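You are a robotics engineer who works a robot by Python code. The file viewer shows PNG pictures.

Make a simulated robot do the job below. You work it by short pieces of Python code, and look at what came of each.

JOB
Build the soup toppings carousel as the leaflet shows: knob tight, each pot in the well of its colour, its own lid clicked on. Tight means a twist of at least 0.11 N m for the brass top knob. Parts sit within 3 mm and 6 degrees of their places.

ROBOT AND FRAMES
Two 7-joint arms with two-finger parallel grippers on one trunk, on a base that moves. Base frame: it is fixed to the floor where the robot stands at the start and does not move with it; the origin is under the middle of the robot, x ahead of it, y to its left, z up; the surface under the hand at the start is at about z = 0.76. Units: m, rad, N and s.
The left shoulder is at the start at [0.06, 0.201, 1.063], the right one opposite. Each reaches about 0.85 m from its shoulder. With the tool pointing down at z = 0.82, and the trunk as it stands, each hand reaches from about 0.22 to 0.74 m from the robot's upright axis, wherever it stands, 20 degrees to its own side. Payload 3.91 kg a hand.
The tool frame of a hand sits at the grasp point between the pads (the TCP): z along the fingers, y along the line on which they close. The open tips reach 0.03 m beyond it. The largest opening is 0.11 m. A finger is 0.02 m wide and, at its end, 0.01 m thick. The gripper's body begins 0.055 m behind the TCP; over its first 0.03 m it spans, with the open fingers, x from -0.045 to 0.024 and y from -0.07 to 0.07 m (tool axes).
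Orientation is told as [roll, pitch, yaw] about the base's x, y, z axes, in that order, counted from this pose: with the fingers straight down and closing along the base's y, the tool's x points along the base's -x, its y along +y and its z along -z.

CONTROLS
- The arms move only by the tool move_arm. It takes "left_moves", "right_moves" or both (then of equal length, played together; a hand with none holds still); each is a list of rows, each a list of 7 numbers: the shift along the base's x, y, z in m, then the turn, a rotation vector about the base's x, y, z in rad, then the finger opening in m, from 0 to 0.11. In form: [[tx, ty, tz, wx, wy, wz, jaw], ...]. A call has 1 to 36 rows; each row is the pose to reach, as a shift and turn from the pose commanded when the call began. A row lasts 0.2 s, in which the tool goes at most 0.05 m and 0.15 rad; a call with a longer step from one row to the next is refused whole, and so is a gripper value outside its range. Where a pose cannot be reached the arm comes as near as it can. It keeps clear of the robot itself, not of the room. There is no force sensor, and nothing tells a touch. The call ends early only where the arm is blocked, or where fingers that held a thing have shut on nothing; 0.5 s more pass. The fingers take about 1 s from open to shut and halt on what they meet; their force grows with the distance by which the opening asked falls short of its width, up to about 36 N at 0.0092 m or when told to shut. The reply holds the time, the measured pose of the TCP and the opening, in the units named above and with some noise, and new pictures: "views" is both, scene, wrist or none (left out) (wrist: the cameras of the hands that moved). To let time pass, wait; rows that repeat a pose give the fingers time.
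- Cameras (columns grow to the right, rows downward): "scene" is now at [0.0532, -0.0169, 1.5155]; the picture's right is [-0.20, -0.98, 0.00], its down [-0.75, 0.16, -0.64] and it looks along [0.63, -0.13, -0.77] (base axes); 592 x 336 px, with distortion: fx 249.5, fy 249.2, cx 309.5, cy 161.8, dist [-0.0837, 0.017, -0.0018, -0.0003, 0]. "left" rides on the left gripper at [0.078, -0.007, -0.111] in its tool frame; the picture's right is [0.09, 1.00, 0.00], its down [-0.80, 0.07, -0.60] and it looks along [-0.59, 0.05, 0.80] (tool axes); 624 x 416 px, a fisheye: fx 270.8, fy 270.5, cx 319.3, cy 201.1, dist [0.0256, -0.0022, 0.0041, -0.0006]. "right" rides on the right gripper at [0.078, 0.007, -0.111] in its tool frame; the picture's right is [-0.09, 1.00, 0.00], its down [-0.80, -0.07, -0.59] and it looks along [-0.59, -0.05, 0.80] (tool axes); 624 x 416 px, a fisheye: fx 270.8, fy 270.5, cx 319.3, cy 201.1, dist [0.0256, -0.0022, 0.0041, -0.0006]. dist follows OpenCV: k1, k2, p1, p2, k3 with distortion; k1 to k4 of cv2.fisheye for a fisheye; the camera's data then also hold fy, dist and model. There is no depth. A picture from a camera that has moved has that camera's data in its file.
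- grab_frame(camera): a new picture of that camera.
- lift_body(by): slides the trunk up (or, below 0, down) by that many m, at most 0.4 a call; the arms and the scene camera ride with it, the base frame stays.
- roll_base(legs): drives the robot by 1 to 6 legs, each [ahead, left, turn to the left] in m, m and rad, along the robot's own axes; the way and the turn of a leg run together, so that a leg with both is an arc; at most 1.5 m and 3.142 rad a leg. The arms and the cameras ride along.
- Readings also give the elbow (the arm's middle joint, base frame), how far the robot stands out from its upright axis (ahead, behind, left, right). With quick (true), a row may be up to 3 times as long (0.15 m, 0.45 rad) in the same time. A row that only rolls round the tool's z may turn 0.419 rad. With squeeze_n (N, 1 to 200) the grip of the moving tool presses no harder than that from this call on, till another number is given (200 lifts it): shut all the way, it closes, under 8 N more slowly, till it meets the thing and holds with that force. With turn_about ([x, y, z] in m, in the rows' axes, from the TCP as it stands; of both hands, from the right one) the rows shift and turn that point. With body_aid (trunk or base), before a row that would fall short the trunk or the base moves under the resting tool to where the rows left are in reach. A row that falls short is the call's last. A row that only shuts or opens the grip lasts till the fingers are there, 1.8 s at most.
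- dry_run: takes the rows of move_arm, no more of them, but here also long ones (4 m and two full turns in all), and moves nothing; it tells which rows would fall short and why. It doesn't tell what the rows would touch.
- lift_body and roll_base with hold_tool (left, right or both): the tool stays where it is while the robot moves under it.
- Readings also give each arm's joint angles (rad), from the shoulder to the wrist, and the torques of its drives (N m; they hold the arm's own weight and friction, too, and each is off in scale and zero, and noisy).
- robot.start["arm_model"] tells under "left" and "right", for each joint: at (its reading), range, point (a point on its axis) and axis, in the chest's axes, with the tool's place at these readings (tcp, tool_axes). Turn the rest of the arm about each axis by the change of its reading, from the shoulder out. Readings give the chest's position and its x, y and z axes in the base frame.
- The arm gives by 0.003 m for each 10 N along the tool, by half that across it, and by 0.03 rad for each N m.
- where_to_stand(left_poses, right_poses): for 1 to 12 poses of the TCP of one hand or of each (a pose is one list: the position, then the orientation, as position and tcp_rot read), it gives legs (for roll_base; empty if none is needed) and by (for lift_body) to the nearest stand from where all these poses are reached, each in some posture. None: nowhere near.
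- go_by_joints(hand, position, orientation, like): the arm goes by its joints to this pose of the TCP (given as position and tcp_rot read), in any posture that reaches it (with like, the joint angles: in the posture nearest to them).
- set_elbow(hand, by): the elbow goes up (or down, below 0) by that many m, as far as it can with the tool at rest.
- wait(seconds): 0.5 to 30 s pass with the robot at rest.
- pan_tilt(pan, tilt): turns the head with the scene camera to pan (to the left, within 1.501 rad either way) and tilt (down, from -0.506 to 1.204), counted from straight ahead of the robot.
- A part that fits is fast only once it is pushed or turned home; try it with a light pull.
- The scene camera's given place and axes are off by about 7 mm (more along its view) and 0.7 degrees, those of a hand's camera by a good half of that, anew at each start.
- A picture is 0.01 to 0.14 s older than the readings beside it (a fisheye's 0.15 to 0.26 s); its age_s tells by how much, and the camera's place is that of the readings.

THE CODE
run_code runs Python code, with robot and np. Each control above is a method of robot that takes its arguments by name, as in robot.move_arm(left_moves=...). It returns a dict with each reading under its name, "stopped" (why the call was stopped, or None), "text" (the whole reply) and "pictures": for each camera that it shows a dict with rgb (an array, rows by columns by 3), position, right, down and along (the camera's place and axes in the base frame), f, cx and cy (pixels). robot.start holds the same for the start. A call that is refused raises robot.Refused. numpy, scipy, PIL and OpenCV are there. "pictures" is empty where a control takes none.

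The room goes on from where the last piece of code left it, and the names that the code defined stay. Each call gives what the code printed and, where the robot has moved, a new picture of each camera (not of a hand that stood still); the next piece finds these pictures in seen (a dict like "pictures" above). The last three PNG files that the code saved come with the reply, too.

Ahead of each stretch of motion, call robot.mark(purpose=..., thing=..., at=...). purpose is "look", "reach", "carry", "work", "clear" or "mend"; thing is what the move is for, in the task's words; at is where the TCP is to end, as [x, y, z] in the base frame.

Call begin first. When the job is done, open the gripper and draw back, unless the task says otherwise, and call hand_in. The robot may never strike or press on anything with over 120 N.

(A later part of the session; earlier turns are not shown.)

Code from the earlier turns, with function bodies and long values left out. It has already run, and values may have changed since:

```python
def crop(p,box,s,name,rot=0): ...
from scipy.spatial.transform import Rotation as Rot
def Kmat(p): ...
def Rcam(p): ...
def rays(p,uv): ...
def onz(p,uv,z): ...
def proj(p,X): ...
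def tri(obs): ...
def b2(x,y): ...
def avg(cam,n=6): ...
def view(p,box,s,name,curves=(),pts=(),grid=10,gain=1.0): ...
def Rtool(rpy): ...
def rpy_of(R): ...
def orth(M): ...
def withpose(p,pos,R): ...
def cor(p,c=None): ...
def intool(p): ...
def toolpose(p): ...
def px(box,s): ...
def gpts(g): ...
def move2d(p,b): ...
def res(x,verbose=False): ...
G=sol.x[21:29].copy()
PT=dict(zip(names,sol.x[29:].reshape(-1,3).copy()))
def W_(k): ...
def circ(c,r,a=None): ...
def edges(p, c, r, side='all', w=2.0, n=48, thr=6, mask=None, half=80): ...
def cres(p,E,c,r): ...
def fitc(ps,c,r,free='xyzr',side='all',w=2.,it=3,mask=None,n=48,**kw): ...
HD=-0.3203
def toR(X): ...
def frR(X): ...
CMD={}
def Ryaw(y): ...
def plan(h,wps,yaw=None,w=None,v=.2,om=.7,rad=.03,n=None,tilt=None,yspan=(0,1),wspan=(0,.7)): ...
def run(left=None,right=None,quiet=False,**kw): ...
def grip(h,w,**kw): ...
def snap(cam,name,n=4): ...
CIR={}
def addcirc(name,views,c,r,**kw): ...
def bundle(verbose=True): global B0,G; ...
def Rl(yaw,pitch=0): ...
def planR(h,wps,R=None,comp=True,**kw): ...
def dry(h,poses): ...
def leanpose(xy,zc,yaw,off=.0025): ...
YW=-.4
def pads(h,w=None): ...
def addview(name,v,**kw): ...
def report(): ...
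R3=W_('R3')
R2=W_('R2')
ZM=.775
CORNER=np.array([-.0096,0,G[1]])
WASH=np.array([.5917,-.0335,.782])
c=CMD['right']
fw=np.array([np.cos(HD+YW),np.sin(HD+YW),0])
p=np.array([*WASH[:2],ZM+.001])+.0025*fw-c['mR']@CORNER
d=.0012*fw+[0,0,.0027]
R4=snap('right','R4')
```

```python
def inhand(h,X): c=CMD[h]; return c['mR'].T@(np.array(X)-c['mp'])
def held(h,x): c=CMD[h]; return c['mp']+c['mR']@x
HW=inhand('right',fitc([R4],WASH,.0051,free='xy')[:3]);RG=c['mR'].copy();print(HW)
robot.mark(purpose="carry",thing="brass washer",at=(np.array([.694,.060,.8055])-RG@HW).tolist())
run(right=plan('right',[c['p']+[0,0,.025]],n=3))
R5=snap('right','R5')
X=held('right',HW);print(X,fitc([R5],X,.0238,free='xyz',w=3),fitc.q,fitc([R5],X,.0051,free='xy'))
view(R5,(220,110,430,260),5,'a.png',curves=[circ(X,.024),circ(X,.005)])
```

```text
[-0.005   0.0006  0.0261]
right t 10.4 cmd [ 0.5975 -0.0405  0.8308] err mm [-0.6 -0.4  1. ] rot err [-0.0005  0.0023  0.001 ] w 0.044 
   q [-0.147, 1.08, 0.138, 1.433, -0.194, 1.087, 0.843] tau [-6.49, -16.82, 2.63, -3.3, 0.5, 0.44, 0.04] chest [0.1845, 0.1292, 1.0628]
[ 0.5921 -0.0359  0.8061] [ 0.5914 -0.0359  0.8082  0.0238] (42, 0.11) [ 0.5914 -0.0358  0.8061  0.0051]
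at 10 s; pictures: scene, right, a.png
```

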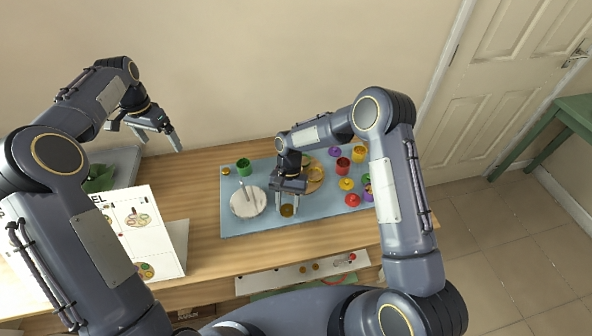

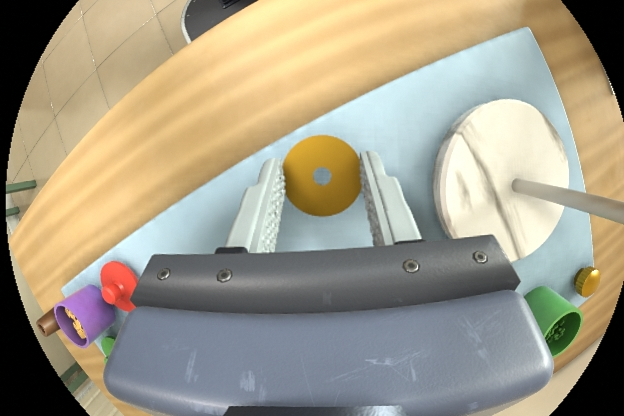

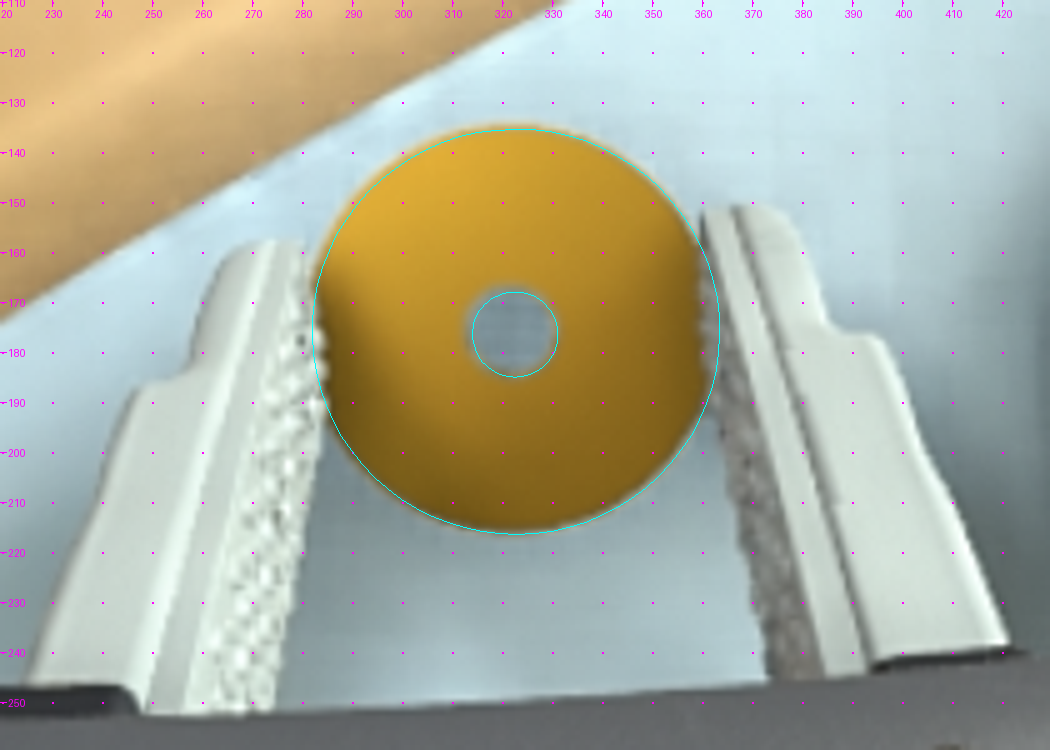

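```python
HW=inhand('right',[.5914,-.0358,.8072]);ROD=PT['rodtop'].copy()
def tcp_for(h,x,X,R=None): return np.array(X)-(CMD[h]['mR'] if R is None else R)@x
pT=tcp_for('right',HW,[*ROD[:2],.928])
m=c['mp']
run(right=planR('right',[[*(m[:2]*.8+pT[:2]*.2),pT[2]+.02],pT+[0,0,.012],pT],v=.14,rad=.05))
R6=snap('right','R6');L6=snap('left','L6')
X=held('right',HW);print(X,fitc([R6],X,.0238,free='xyz',w=3),fitc.q)
view(R6,(270,125,375,230),10,'a.png',curves=[circ(X,.024),circ(ROD,.003)])
view(L6,(50,60,170,160),9,'b.png',curves=[circ(X,.024),circ(ROD,.003)])
```

```text
right t 13.0 cmd [0.7002 0.0555 0.9516] err mm [-0.4  2.5  0.2] rot err [-0.0006  0.0032  0.001 ] w 0.044 
   q [-0.396, 1.229, 0.199, 0.799, -0.122, 1.566, 1.005] tau [-6.06, -20.38, 1.92, -4.83, 0.52, 0.18, -0.05] chest [0.185, 0.1284, 1.0628]
[0.6942 0.063  0.9272] [0.6942 0.0629 0.9281 0.0238] (41, 0.1)
at 13 s; pictures: scene, right, a.png, b.png
```

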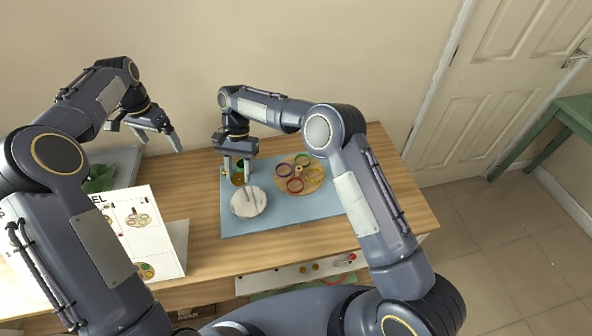

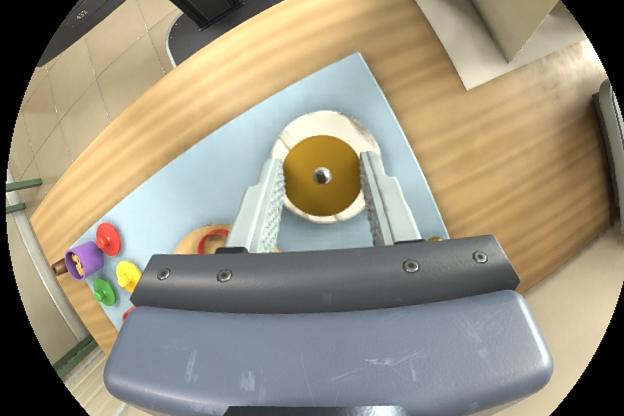

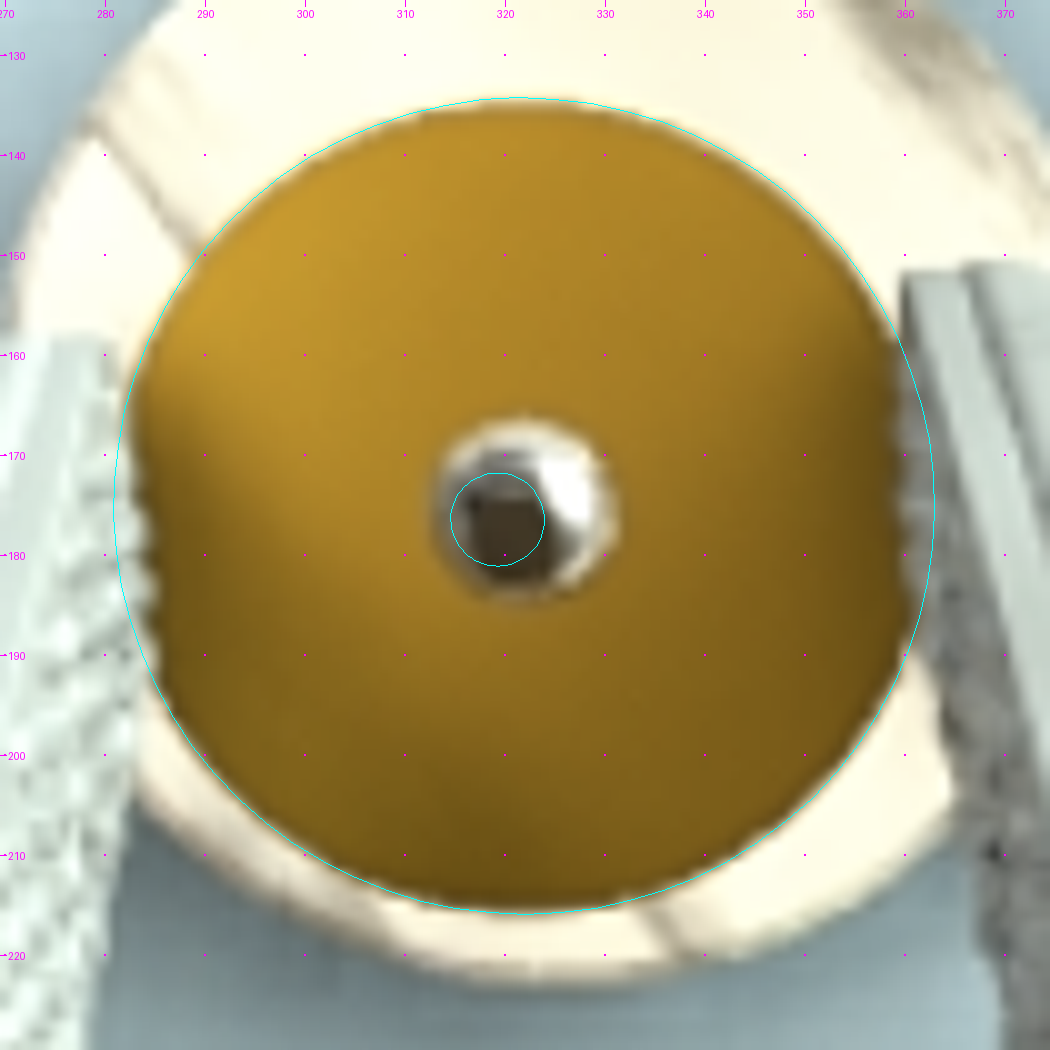

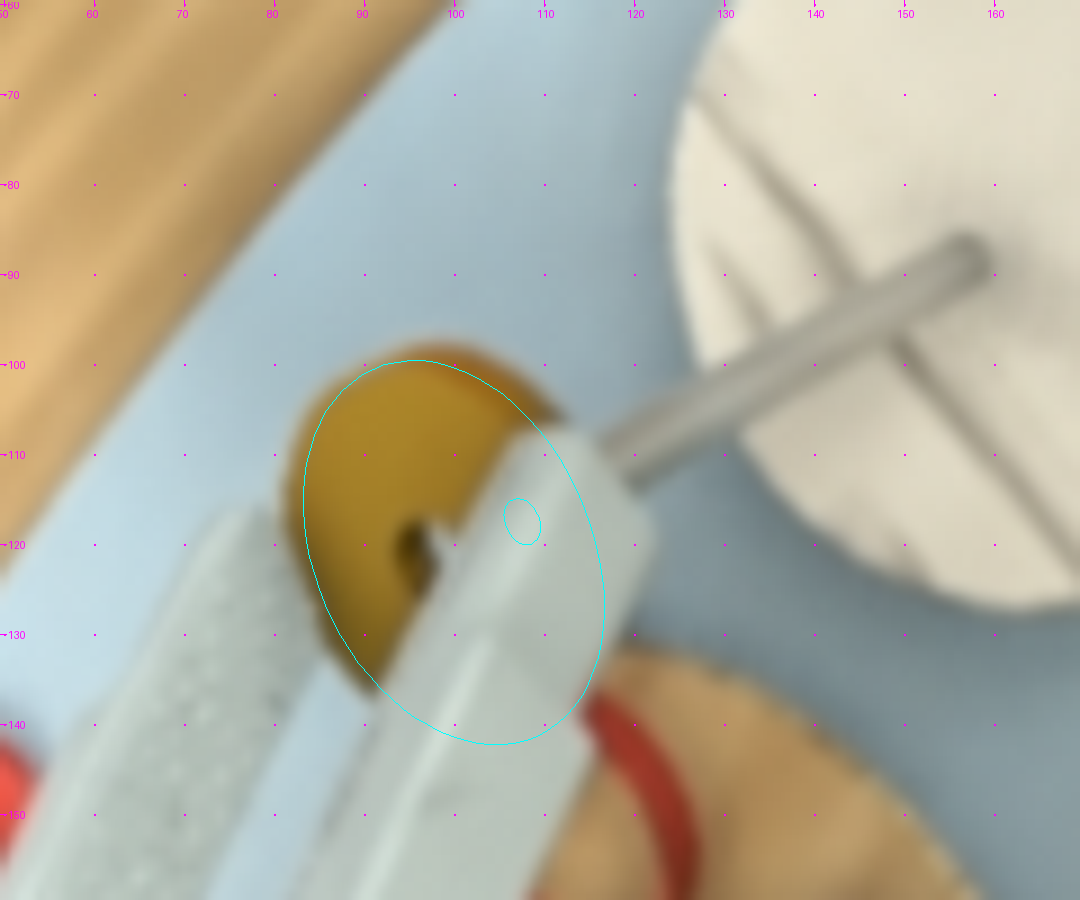

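```python
print(onz(R6,(320.8,177.7),.911), fitc([R6],[*ROD[:2],.794],.062,free='xyr',w=3),fitc.q)
pT=tcp_for('right',HW,[.6946,.0604,.921])
run(right=planR('right',[pT],n=3))
R7=snap('right','R7');L7=snap('left','L7')
X=held('right',HW);print(X,fitc([R7],X,.0238,free='xyz',w=3),fitc.q,fitc([R7],[*ROD[:2],.794],.062,free='xyr',w=3),fitc.q)
view(R7,(295,150,350,205),16,'a.png',curves=[circ(X,.0051),circ([*X[:2],.911],.003)],grid=5)
view(L7,(50,60,170,160),9,'b.png',curves=[circ(X,.024),circ(ROD,.003)])
```

```text
[0.6954 0.0603 0.911 ] [0.6952 0.0616 0.794  0.0603] (40, 0.24)
right t 13.9 cmd [0.7006 0.0529 0.9454] err mm [ 0.4  1.7 -0.2] rot err [-0.0004  0.0029  0.0007] w 0.044 
   q [-0.389, 1.239, 0.195, 0.796, -0.124, 1.559, 0.997] tau [-6.31, -19.74, 1.77, -4.6, 0.54, 0.21, -0.01] chest [0.185, 0.1284, 1.0628]
[0.6954 0.0596 0.9206] [0.6954 0.0595 0.9215 0.0238] (41, 0.12) [0.6941 0.0599 0.794  0.0605] (39, 0.27)
at 14 s; pictures: scene, right, a.png, b.png
```

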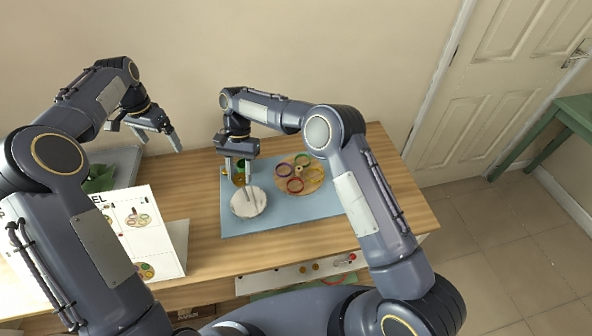

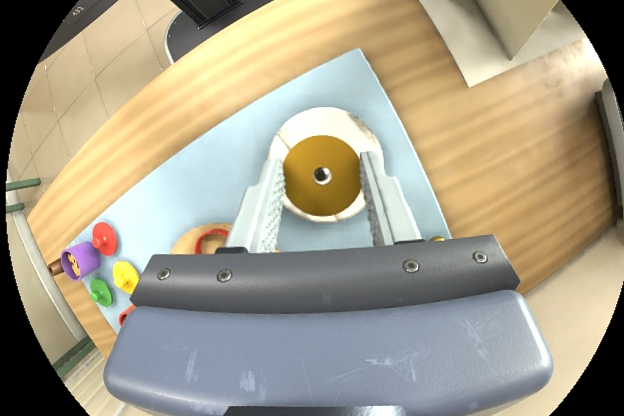

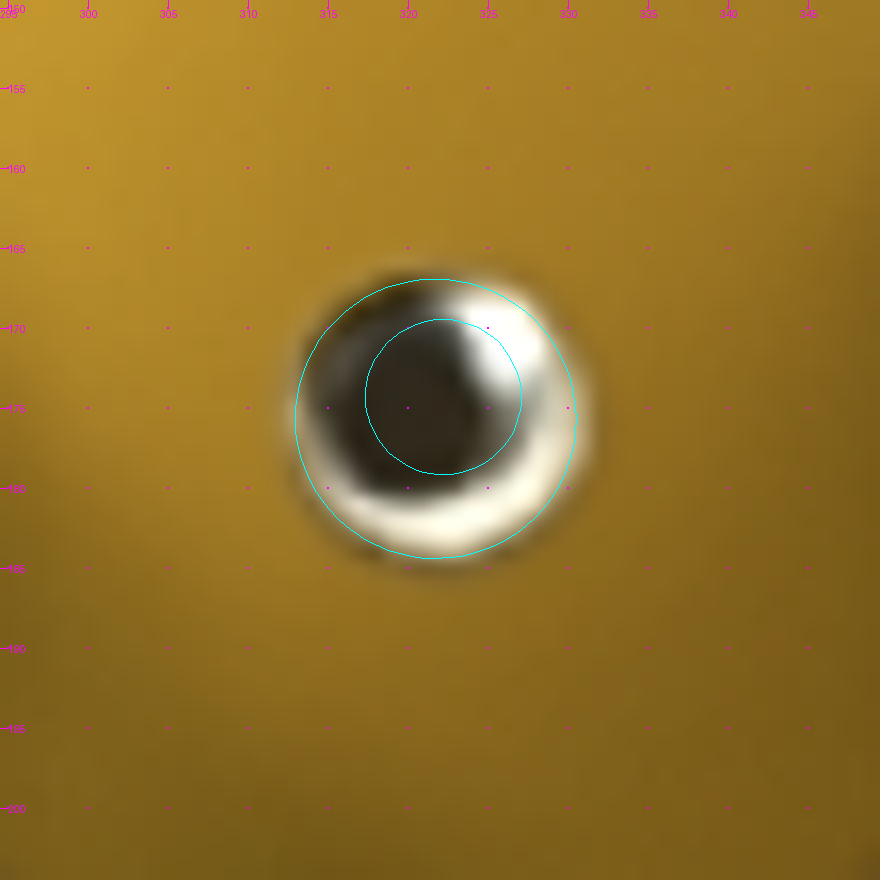

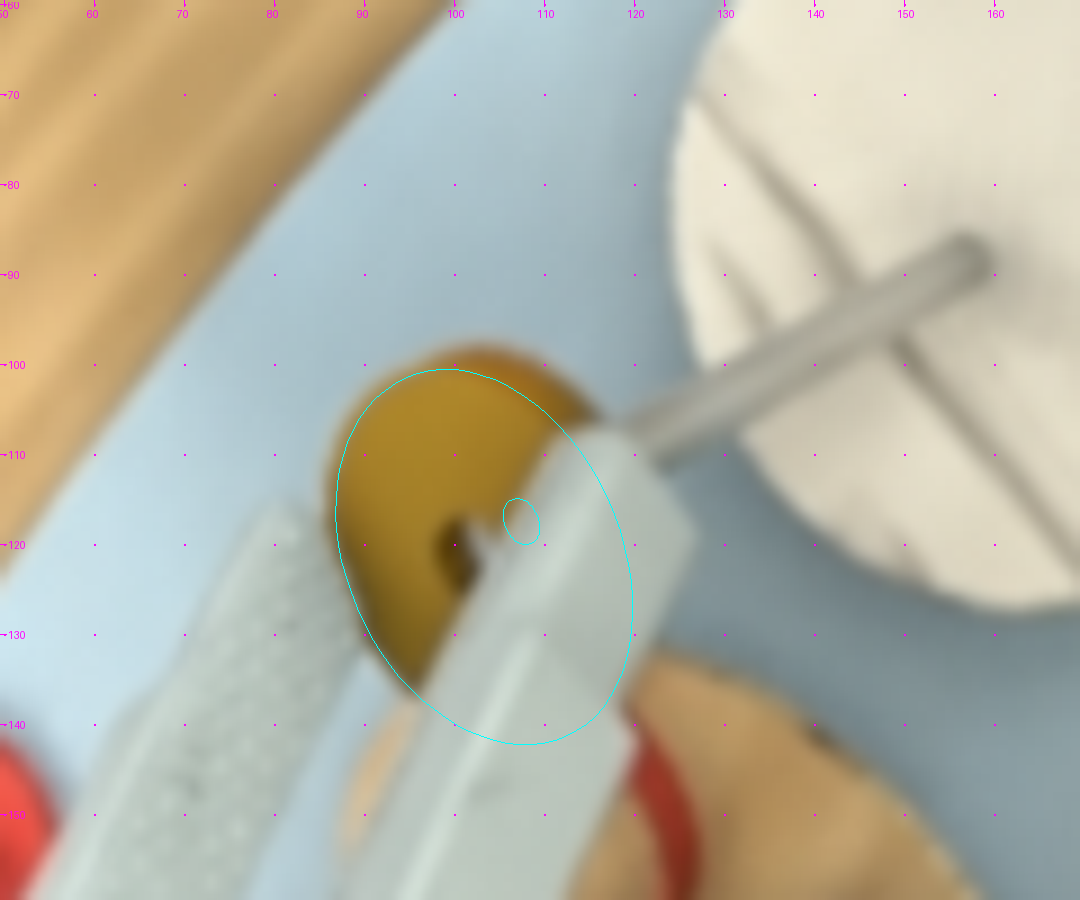

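```python
print(onz(R7,(321,174),.908))
rows=[[-.0009,.0001,z,0,0,0,0] for z in(-.002,-.006,-.011,-.017,-.023,-.028,-.03)]
run(right=dict(rows=rows,dy=0))
R8=snap('right','R8');L8=snap('left','L8')
X=held('right',HW);print(X,fitc([R8],X,.0238,free='xyz',w=3),fitc.q,fitc([R8],[*ROD[:2],.794],.0605,free='xyr',w=3),fitc.q)
view(R8,(295,150,350,205),12,'a.png',curves=[circ(X,.0051),circ([*X[:2],.911],.003)],grid=5)
view(L8,(70,60,190,160),8,'b.png',curves=[circ(X,.024),circ(ROD,.003)])
```

```text
[0.6948 0.059  0.908 ]
right t 15.7 cmd [0.6997 0.053  0.9154] err mm [0.6 0.9 0.9] rot err [-0.0007  0.0031  0.0018] w 0.044 
   q [-0.375, 1.274, 0.187, 0.82, -0.129, 1.501, 0.983] tau [-6.41, -19.42, 2.12, -4.9, 0.69, 0.32, -0.04] chest [0.185, 0.1284, 1.0628]
[0.6947 0.059  0.8917] [0.6946 0.0589 0.8926 0.0238] (41, 0.1) [0.6941 0.06   0.794  0.0608] (37, 0.21)
at 16 s; pictures: scene, right, a.png, b.png
```

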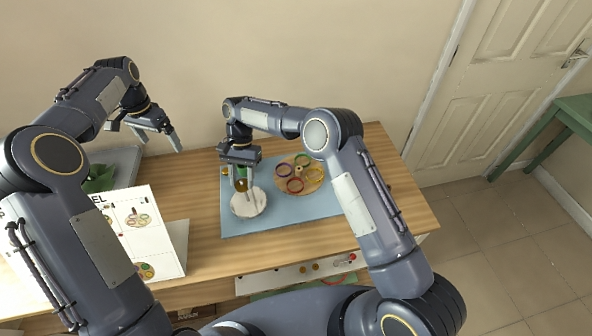

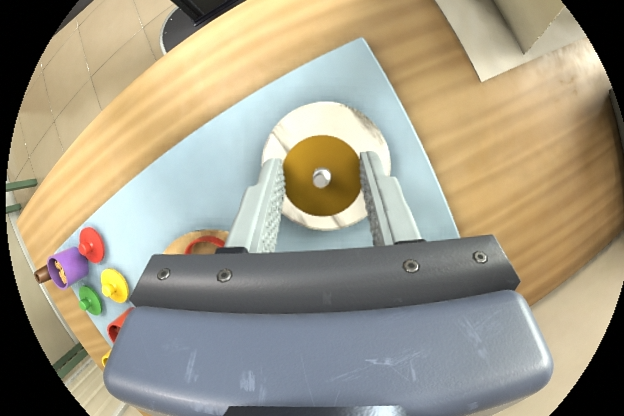

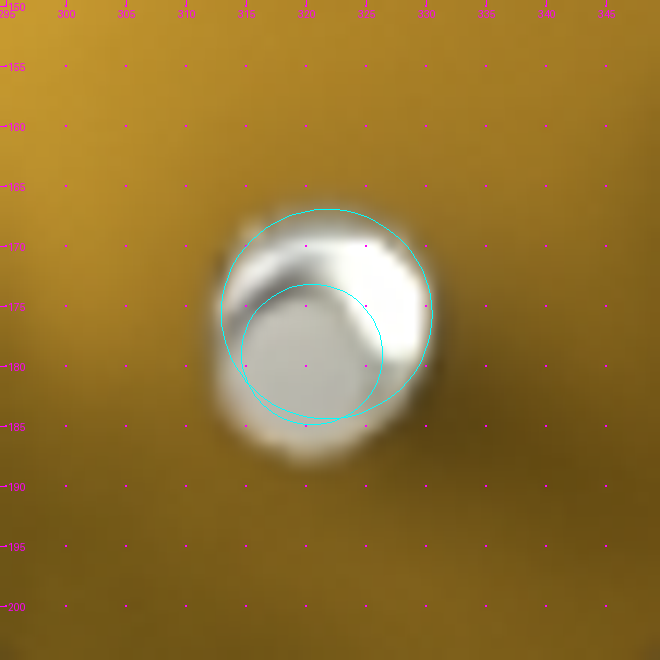

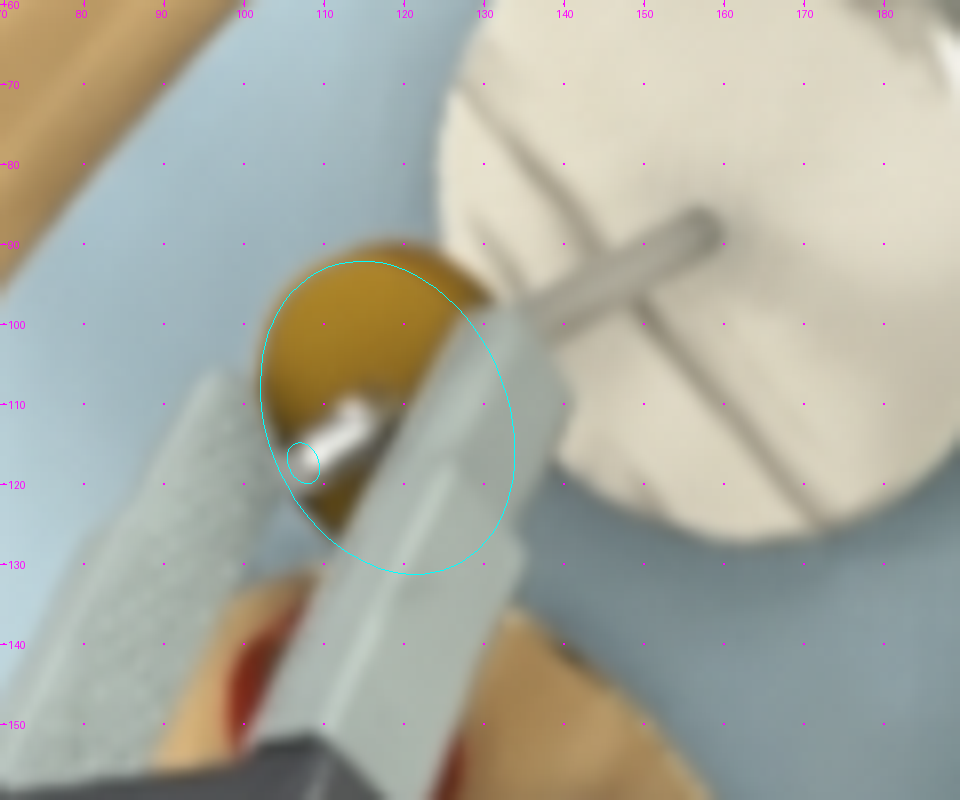

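```python
run(right=plan('right',[c['p']+[-.0002,.0002,-.0855]],v=.07))
R9=snap('right','R9');L9=snap('left','L9')
X=held('right',HW);print(X,fitc([R9],X,.0238,free='xyz',w=3),fitc.q)
print('base',fitc([R9,W_('R8'),W_('R3')],[*ROD[:2],.796],.0605,w=3),fitc.q)
view(R9,(210,70,430,260),5,'a.png',curves=[circ(X,.0051),circ([*X[:2],.911],.003),circ([.6941,.06,.794],.0605)])
view(L9,(100,40,220,140),8,'b.png',curves=[circ(X,.024),circ(ROD,.003)])
```

```text
right t 17.8 cmd [0.6995 0.0532 0.8299] err mm [ 0.5  1.  -1.7] rot err [0.0011 0.0018 0.0021] w 0.044 
   q [-0.335, 1.412, 0.161, 0.815, -0.143, 1.367, 0.932] tau [-6.94, -19.99, 1.63, -3.87, 0.43, 0.52, 0.07] chest [0.1852, 0.1285, 1.0628]
[0.6944 0.0593 0.8037] [0.6944 0.0592 0.8051 0.0238] (36, 0.09)
base [0.6947 0.0599 0.7961 0.0593] (95, 0.23)
at 18 s; pictures: scene, right, a.png, b.png
```

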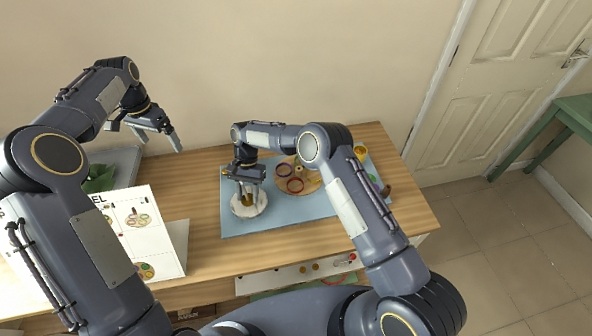

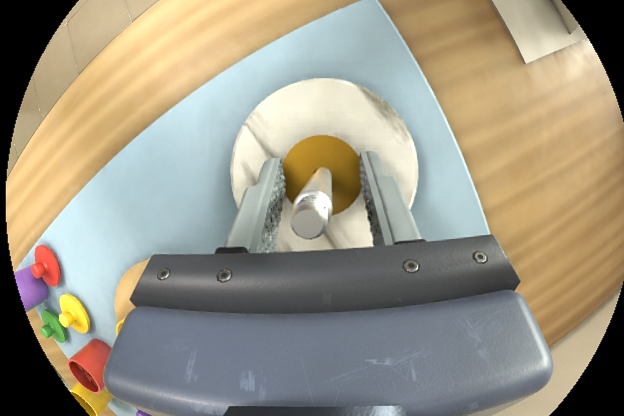

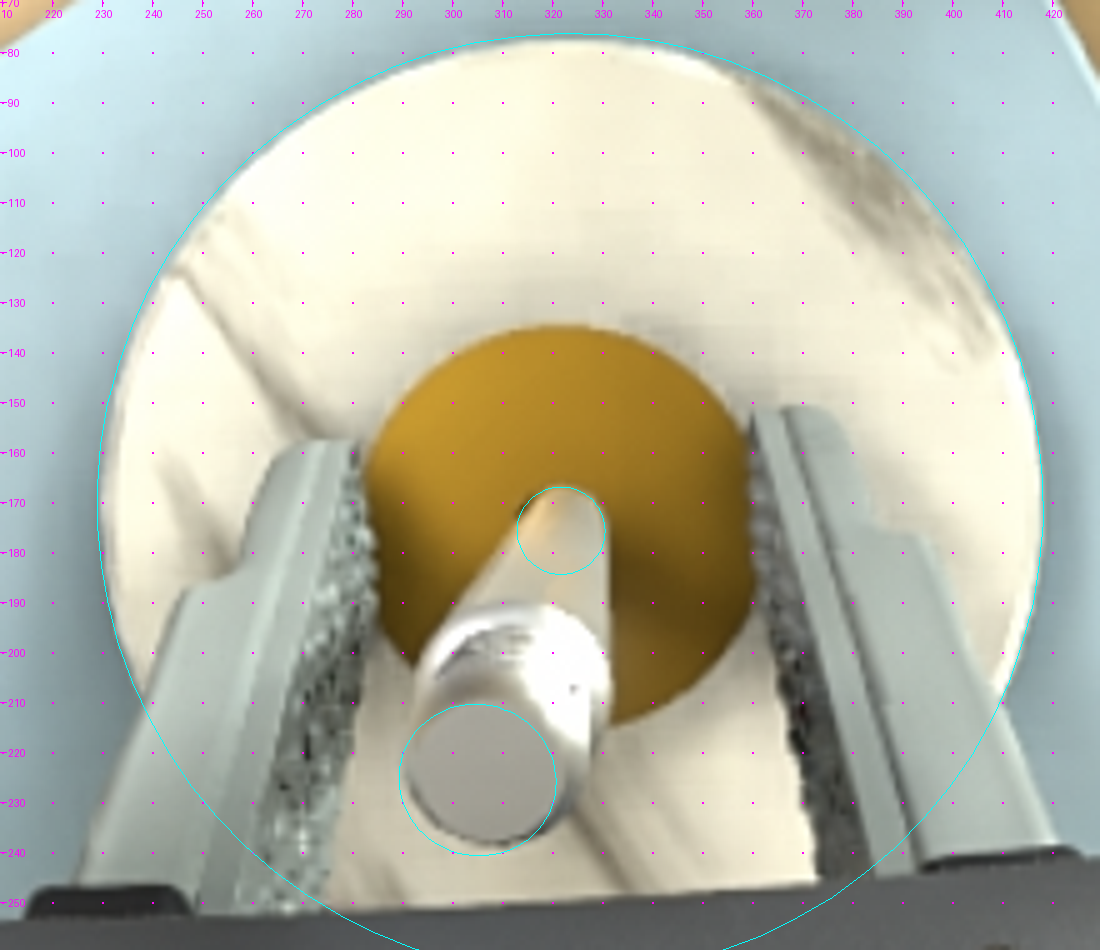

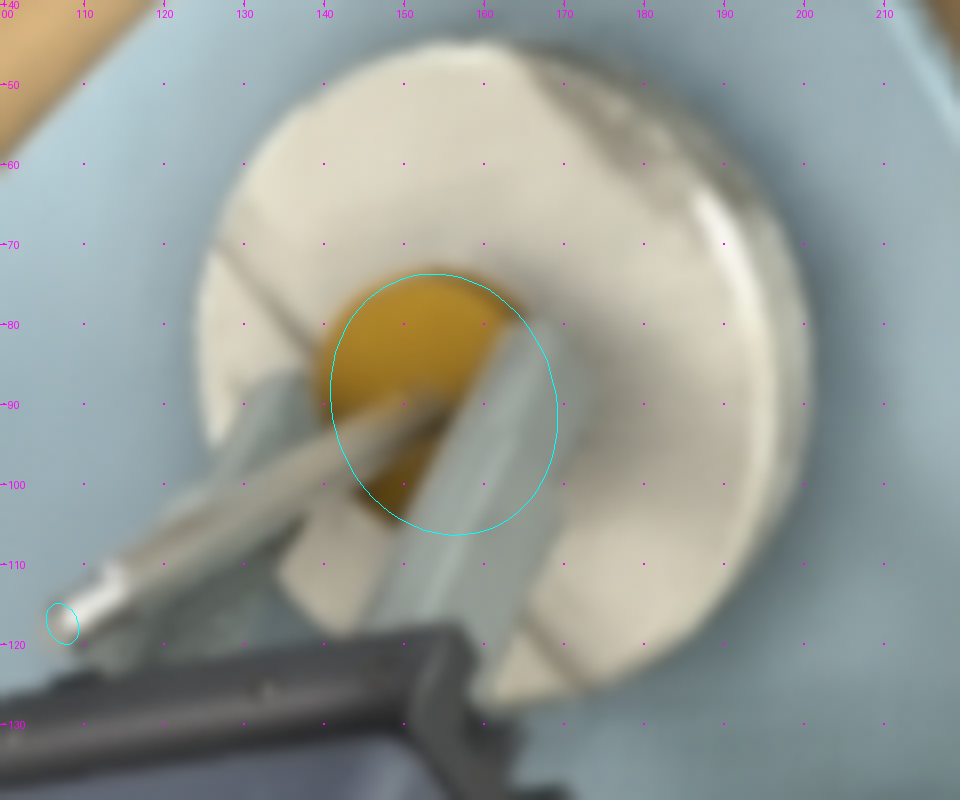

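```python
robot.mark(purpose="clear",thing="brass washer",at=(c['mp']+.05*fw+[0,0,.06]).tolist())
grip('right',.06)
TH=np.radians(28);YT=-.55;HUB=CIR['hubtop']['x'][:3].copy()
p,R=leanpose(HUB,.818,YT,off=.005)
robot.mark(purpose="reach",thing="carousel tray",at=(p-[0,0,.02]).tolist())
def hold(pl,k=1): pl['rows']+=[pl['rows'][-1]]*k; return pl
pl=planR('right',[c['mp']+.055*fw+[0,0,.06],p+[0,0,.035],p],R,w=.048,v=.13,rad=.035,yspan=(.3,.9),wspan=(.55,.9))
print(robot.dry_run(right_moves=pl['rows'])['text'])
run(right=pl)
R10=snap('right','R10');L10=snap('left','L10')
print(fitc([R10],HUB,.0144,free='xyr',w=3),fitc.q,fitc([R10],HUB,.005,free='xyr',w=3),fitc.q)
print('washer',fitc([L10],[.6944,.0596,.805],.0238,free='z',side='far',half=110),fitc.q)
view(R10,(220,90,430,260),5,'a.png',curves=[circ(HUB,.0144),circ(HUB,.005)]+pads('right'))
view(L10,(100,40,220,140),8,'b.png',curves=[circ([.6944,.0596,.805],.024),circ(ROD,.003)])
```

```text
right t 18.6 cmd [0.6995 0.0532 0.8299] err mm [ 0.4  1.2 -1.4] rot err [0.0002 0.0024 0.0021] w 0.0598 
   q [-0.337, 1.414, 0.161, 0.813, -0.143, 1.368, 0.932] tau [-6.35, -19.45, 1.92, -4.54, 0.45, 0.35, -0.01] chest [0.185, 0.1284, 1.0628]
every row is in reach
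right t 21.6 cmd [ 0.7238 -0.1543  0.8472] err mm [-2.   0.1  0.3] rot err [-0.0006  0.0048  0.0013] w 0.0477 
   q [-0.024, 1.381, 0.145, 0.562, -0.183, 1.62, 0.735] tau [-7.08, -20.73, 1.08, -4.22, 0.36, 0.27, -0.02] chest [0.185, 0.1279, 1.0623]
[ 0.7173 -0.1478  0.8097  0.0138] (48, 0.11) [ 0.7173 -0.1479  0.8097  0.0051] (48, 0.1)
washer [0.6944 0.0596 0.8052 0.0238] (22, 0.46)
at 22 s; pictures: scene, right, a.png, b.png
```

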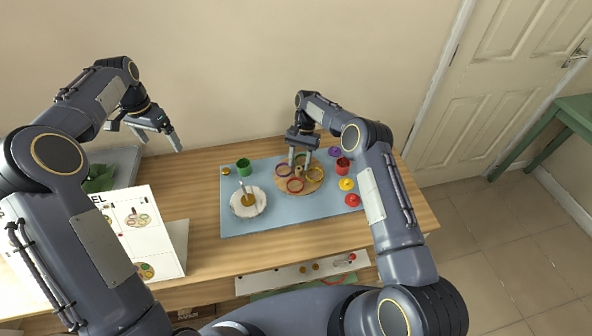

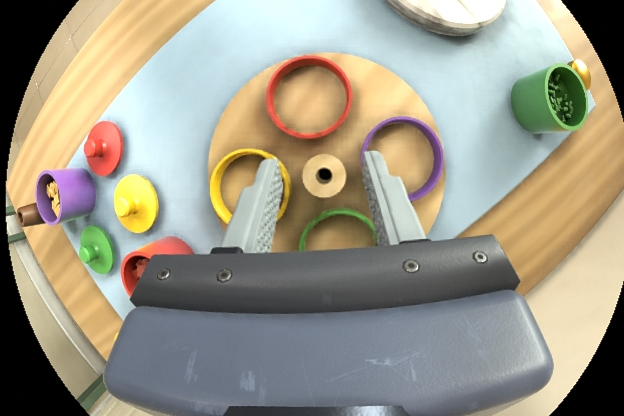

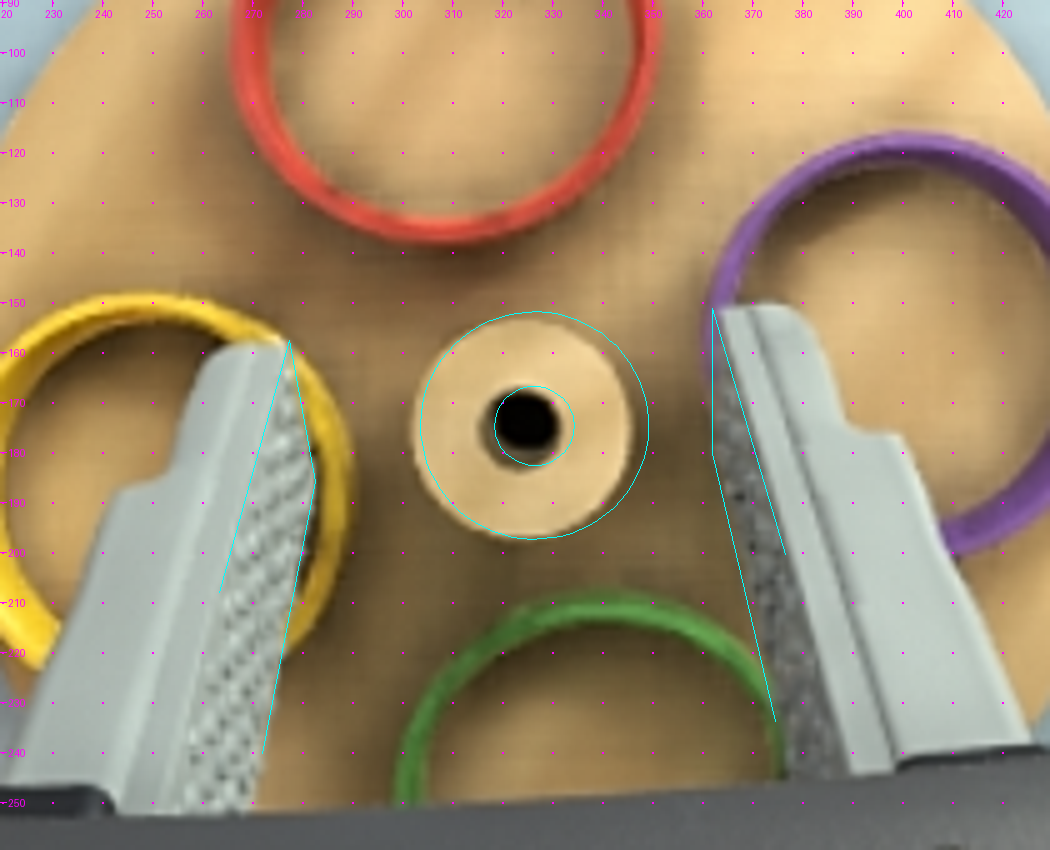

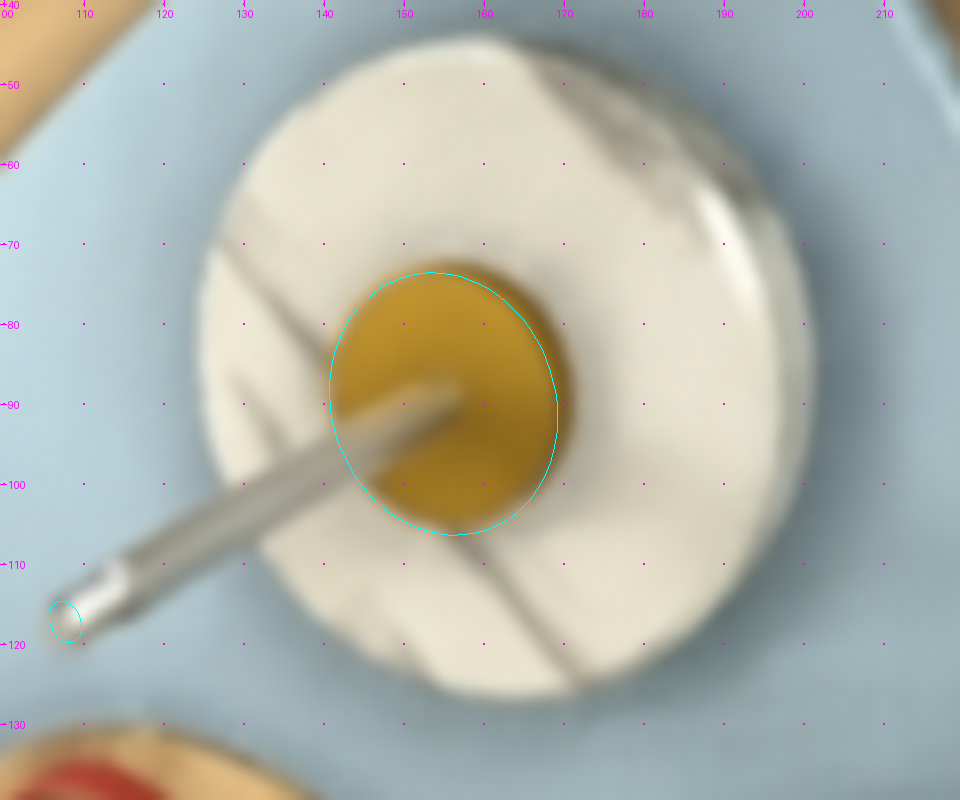

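```python
Wv=[W_(k) for k in('R1','L1','L2','R10')]
WELL={}
for n,uv in dict(red=(309,96),purple=(402,159),yellow=(250,188),green=(338,247)).items():
    x0=onz(R10,uv,.793)
    x=fitc(Wv,x0,.031,side='far',half=90,w=3);WELL[n]=x;print(n,x,fitc.q,np.linalg.norm(x[:2]-HUB[:2]),np.degrees(np.arctan2(*(x[:2]-HUB[:2])[::-1])-HD))
x=WELL['red'];print('inner',fitc([R10],x[:3],.028,free='r',side='near',w=2),fitc([R10],x[:3],.031,free='r',side='far',w=2))
view(R10,(200,40,450,260),5,'a.png',curves=[circ(x[:3],x[3]) for x in WELL.values()])
```

```text
red [ 0.6755 -0.1095  0.7931  0.0283] (88, 0.21) 0.0565943168531261 157.66806834409707
purple [ 0.757  -0.106   0.7923  0.0291] (84, 0.27) 0.055872409984283396 64.68794020849552
yellow [ 0.678  -0.1905  0.7919  0.0296] (91, 0.33) 0.05984380417416038 -114.11412304208066
green [ 0.7605 -0.1853  0.7929  0.0288] (69, 0.17) 0.05732870279596745 -24.365129387766295
inner [ 0.6755 -0.1095  0.7931  0.0282] [ 0.6755 -0.1095  0.7931  0.0303]
at 22 s; pictures: a.png
```

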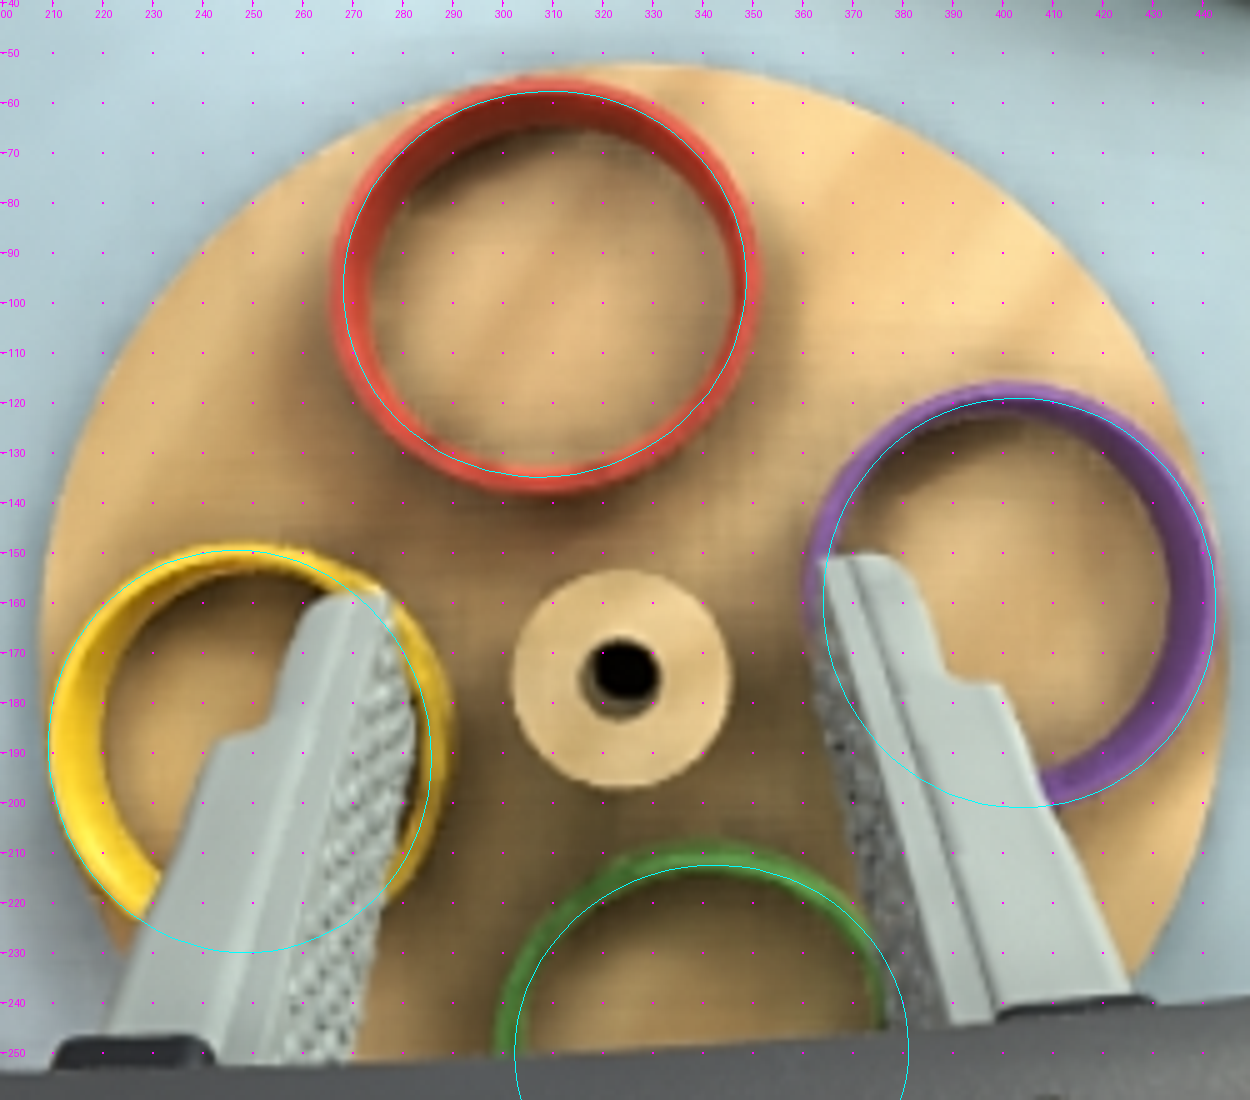

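```python
HUB=np.array([.7177,-.1473,.8092]);fw=np.array([np.cos(HD+YT),np.sin(HD+YT),0])
p=np.array([*HUB[:2],.798])+.0045*fw-c['mR']@CORNER
run(right=planR('right',[p],n=3,w=.042))
print('corner',held('right',CORNER))
run(right=dict(rows=[[0,0,0,0,0,0,0]]*2,dy=0),squeeze_n=30)
R11=snap('right','R11');x=fitc([R11],HUB,.0051,free='xy',w=3);print(x,fitc.q)
HH=inhand('right',x[:3]);RG=c['mR'].copy()
robot.mark(purpose="carry",thing="carousel tray",at=[.698,.052,.856])
run(right=plan('right',[c['p']+[-.003,.003,.025]],n=3))
R12=snap('right','R12');L12=snap('left','L12')
X=held('right',HH);print(X,fitc([R12],X,.0051,free='xy',w=3),fitc.q)
view(R12,(190,30,460,260),4,'a.png',curves=[circ(X,.0139),circ(X-[0,0,.034],.005),circ(X-[0,0,.028],.094)])
view(L12,(60,110,200,240),7,'b.png',curves=[circ(X,.0139),circ(X-[0,0,.028],.094)])
```

```text
right t 22.8 cmd [ 0.7253 -0.1538  0.8254] err mm [-0.5 -0.2 -0.4] rot err [-0.0007  0.0038 -0.0005] w 0.0417 
   q [-0.017, 1.44, 0.138, 0.511, -0.185, 1.613, 0.723] tau [-7.43, -21.1, 1.06, -4.28, 0.41, 0.28, 0.0] chest [0.185, 0.1284, 1.0633]
corner [ 0.7222 -0.151   0.7973]
right t 24.2 cmd [ 0.7253 -0.1538  0.8254] err mm [-1.2  1.1  0.7] rot err [ 0.0051  0.0027 -0.0015] w 0.0273 
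   q [-0.016, 1.436, 0.14, 0.517, -0.183, 1.609, 0.719] tau [-6.82, -19.3, 0.72, -3.74, 0.22, 0.43, -0.01] chest [0.185, 0.1284, 1.0634]
[ 0.7185 -0.1462  0.8092  0.0051] (47, 0.33)
right t 25.2 cmd [ 0.7223 -0.1508  0.8504] err mm [-2.8  0.5 -0.4] rot err [ 0.0041  0.0039 -0.0003] w 0.0273 
   q [-0.03, 1.37, 0.143, 0.585, -0.175, 1.613, 0.742] tau [-7.62, -21.96, 1.7, -4.49, 0.6, 0.55, 0.02] chest [0.1851, 0.1283, 1.0633]
[ 0.7139 -0.1439  0.833 ] [ 0.7139 -0.1438  0.833   0.0051] (48, 0.32)
at 25 s; pictures: scene, right, a.png, b.png
```

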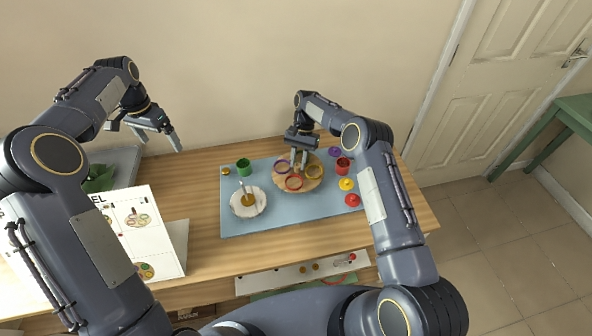

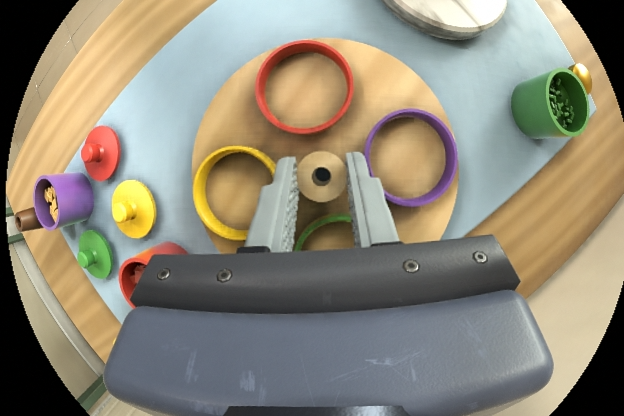

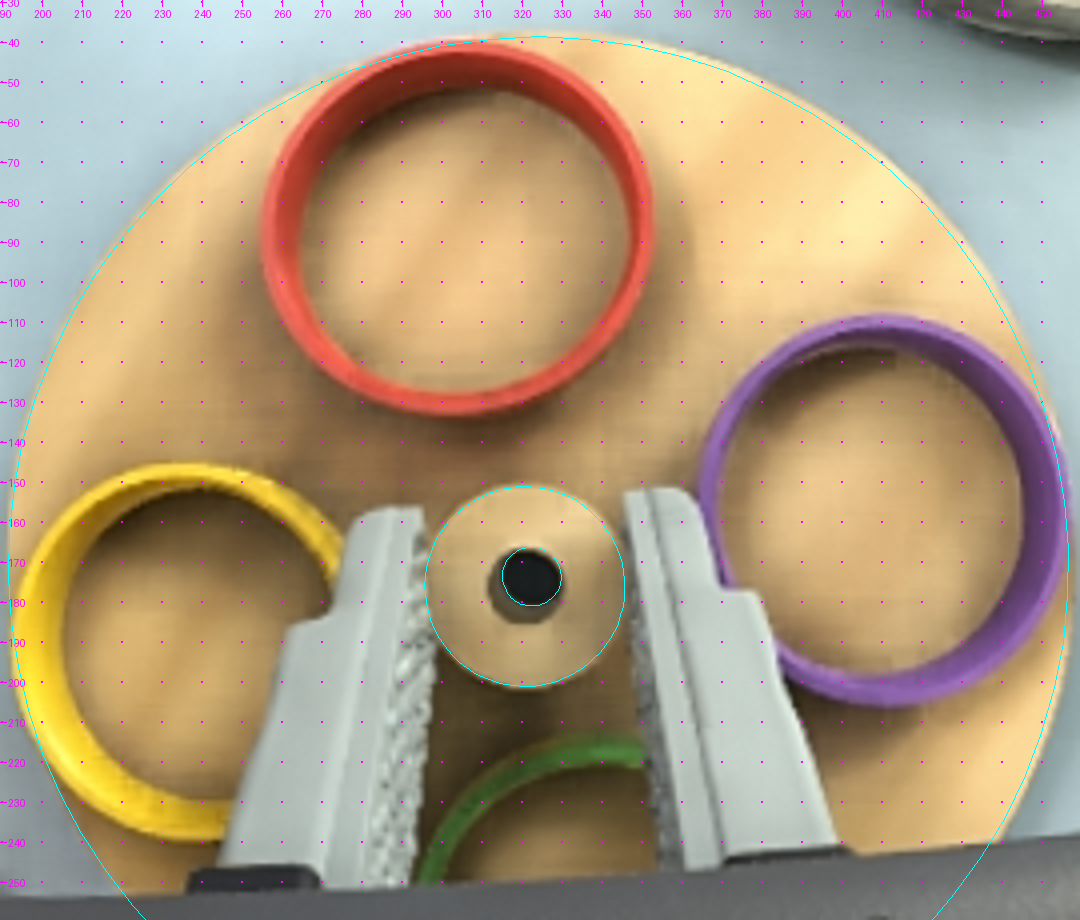

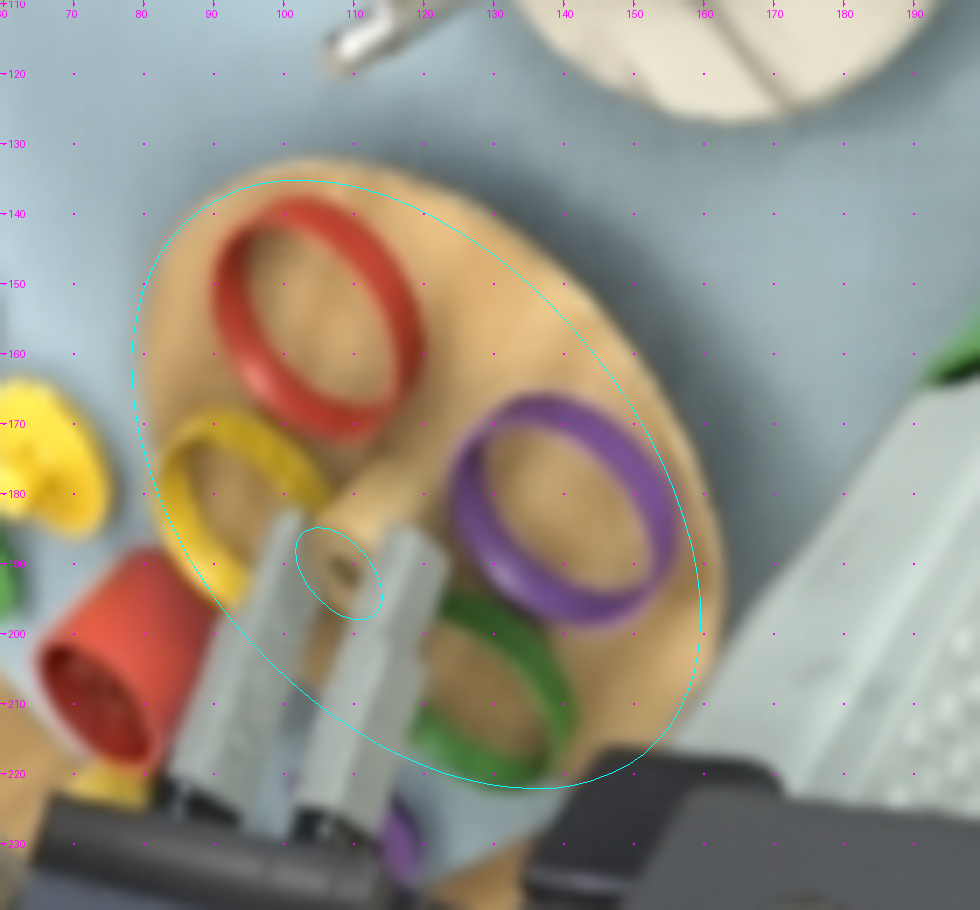

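```python
ROD=np.array([.6945,.0595,.911])
dR=Rot.from_rotvec([0,0,np.radians(-21)]).as_matrix()
pT=tcp_for('right',HH,[*ROD[:2],.950],dR@c['mR'])+np.array([-.002,-.001,0])
m=c['mp']
pl=hold(planR('right',[[*(m[:2]*.75+pT[:2]*.25),pT[2]+.022],pT+[0,0,.018],pT],dR@c['R'],v=.13,rad=.05,yspan=(.1,.85)))
print(robot.dry_run(right_moves=pl['rows'])['text'])
run(right=pl)
R13=snap('right','R13');L13=snap('left','L13')
X=held('right',HH);print(X,fitc([R13],X,.0051,free='xy',w=3),fitc.q)
view(R13,(295,150,350,205),16,'a.png',curves=[circ(X-[0,0,.034],.0051),circ([*X[:2],.911],.0028)],grid=5,gain=1.6)
view(L13,(20,50,200,220),5,'b.png',curves=[circ(X,.0139),circ(X-[0,0,.028],.095)])
```

```text
every row is in reach
right t 28.4 cmd [0.6982 0.05   0.9674] err mm [-0.8 -0.3  0.3] rot err [ 0.0009  0.0055 -0.0023] w 0.0273 
   q [-0.33, 1.054, 0.19, 1.065, 0.002, 1.274, 1.414] tau [-6.32, -18.31, 2.38, -5.46, 0.72, 0.01, -0.03] chest [0.185, 0.1288, 1.0638]
[0.6944 0.0577 0.9507] [0.6945 0.0577 0.9507 0.0051] (48, 0.32)
at 28 s; pictures: scene, right, a.png, b.png
```

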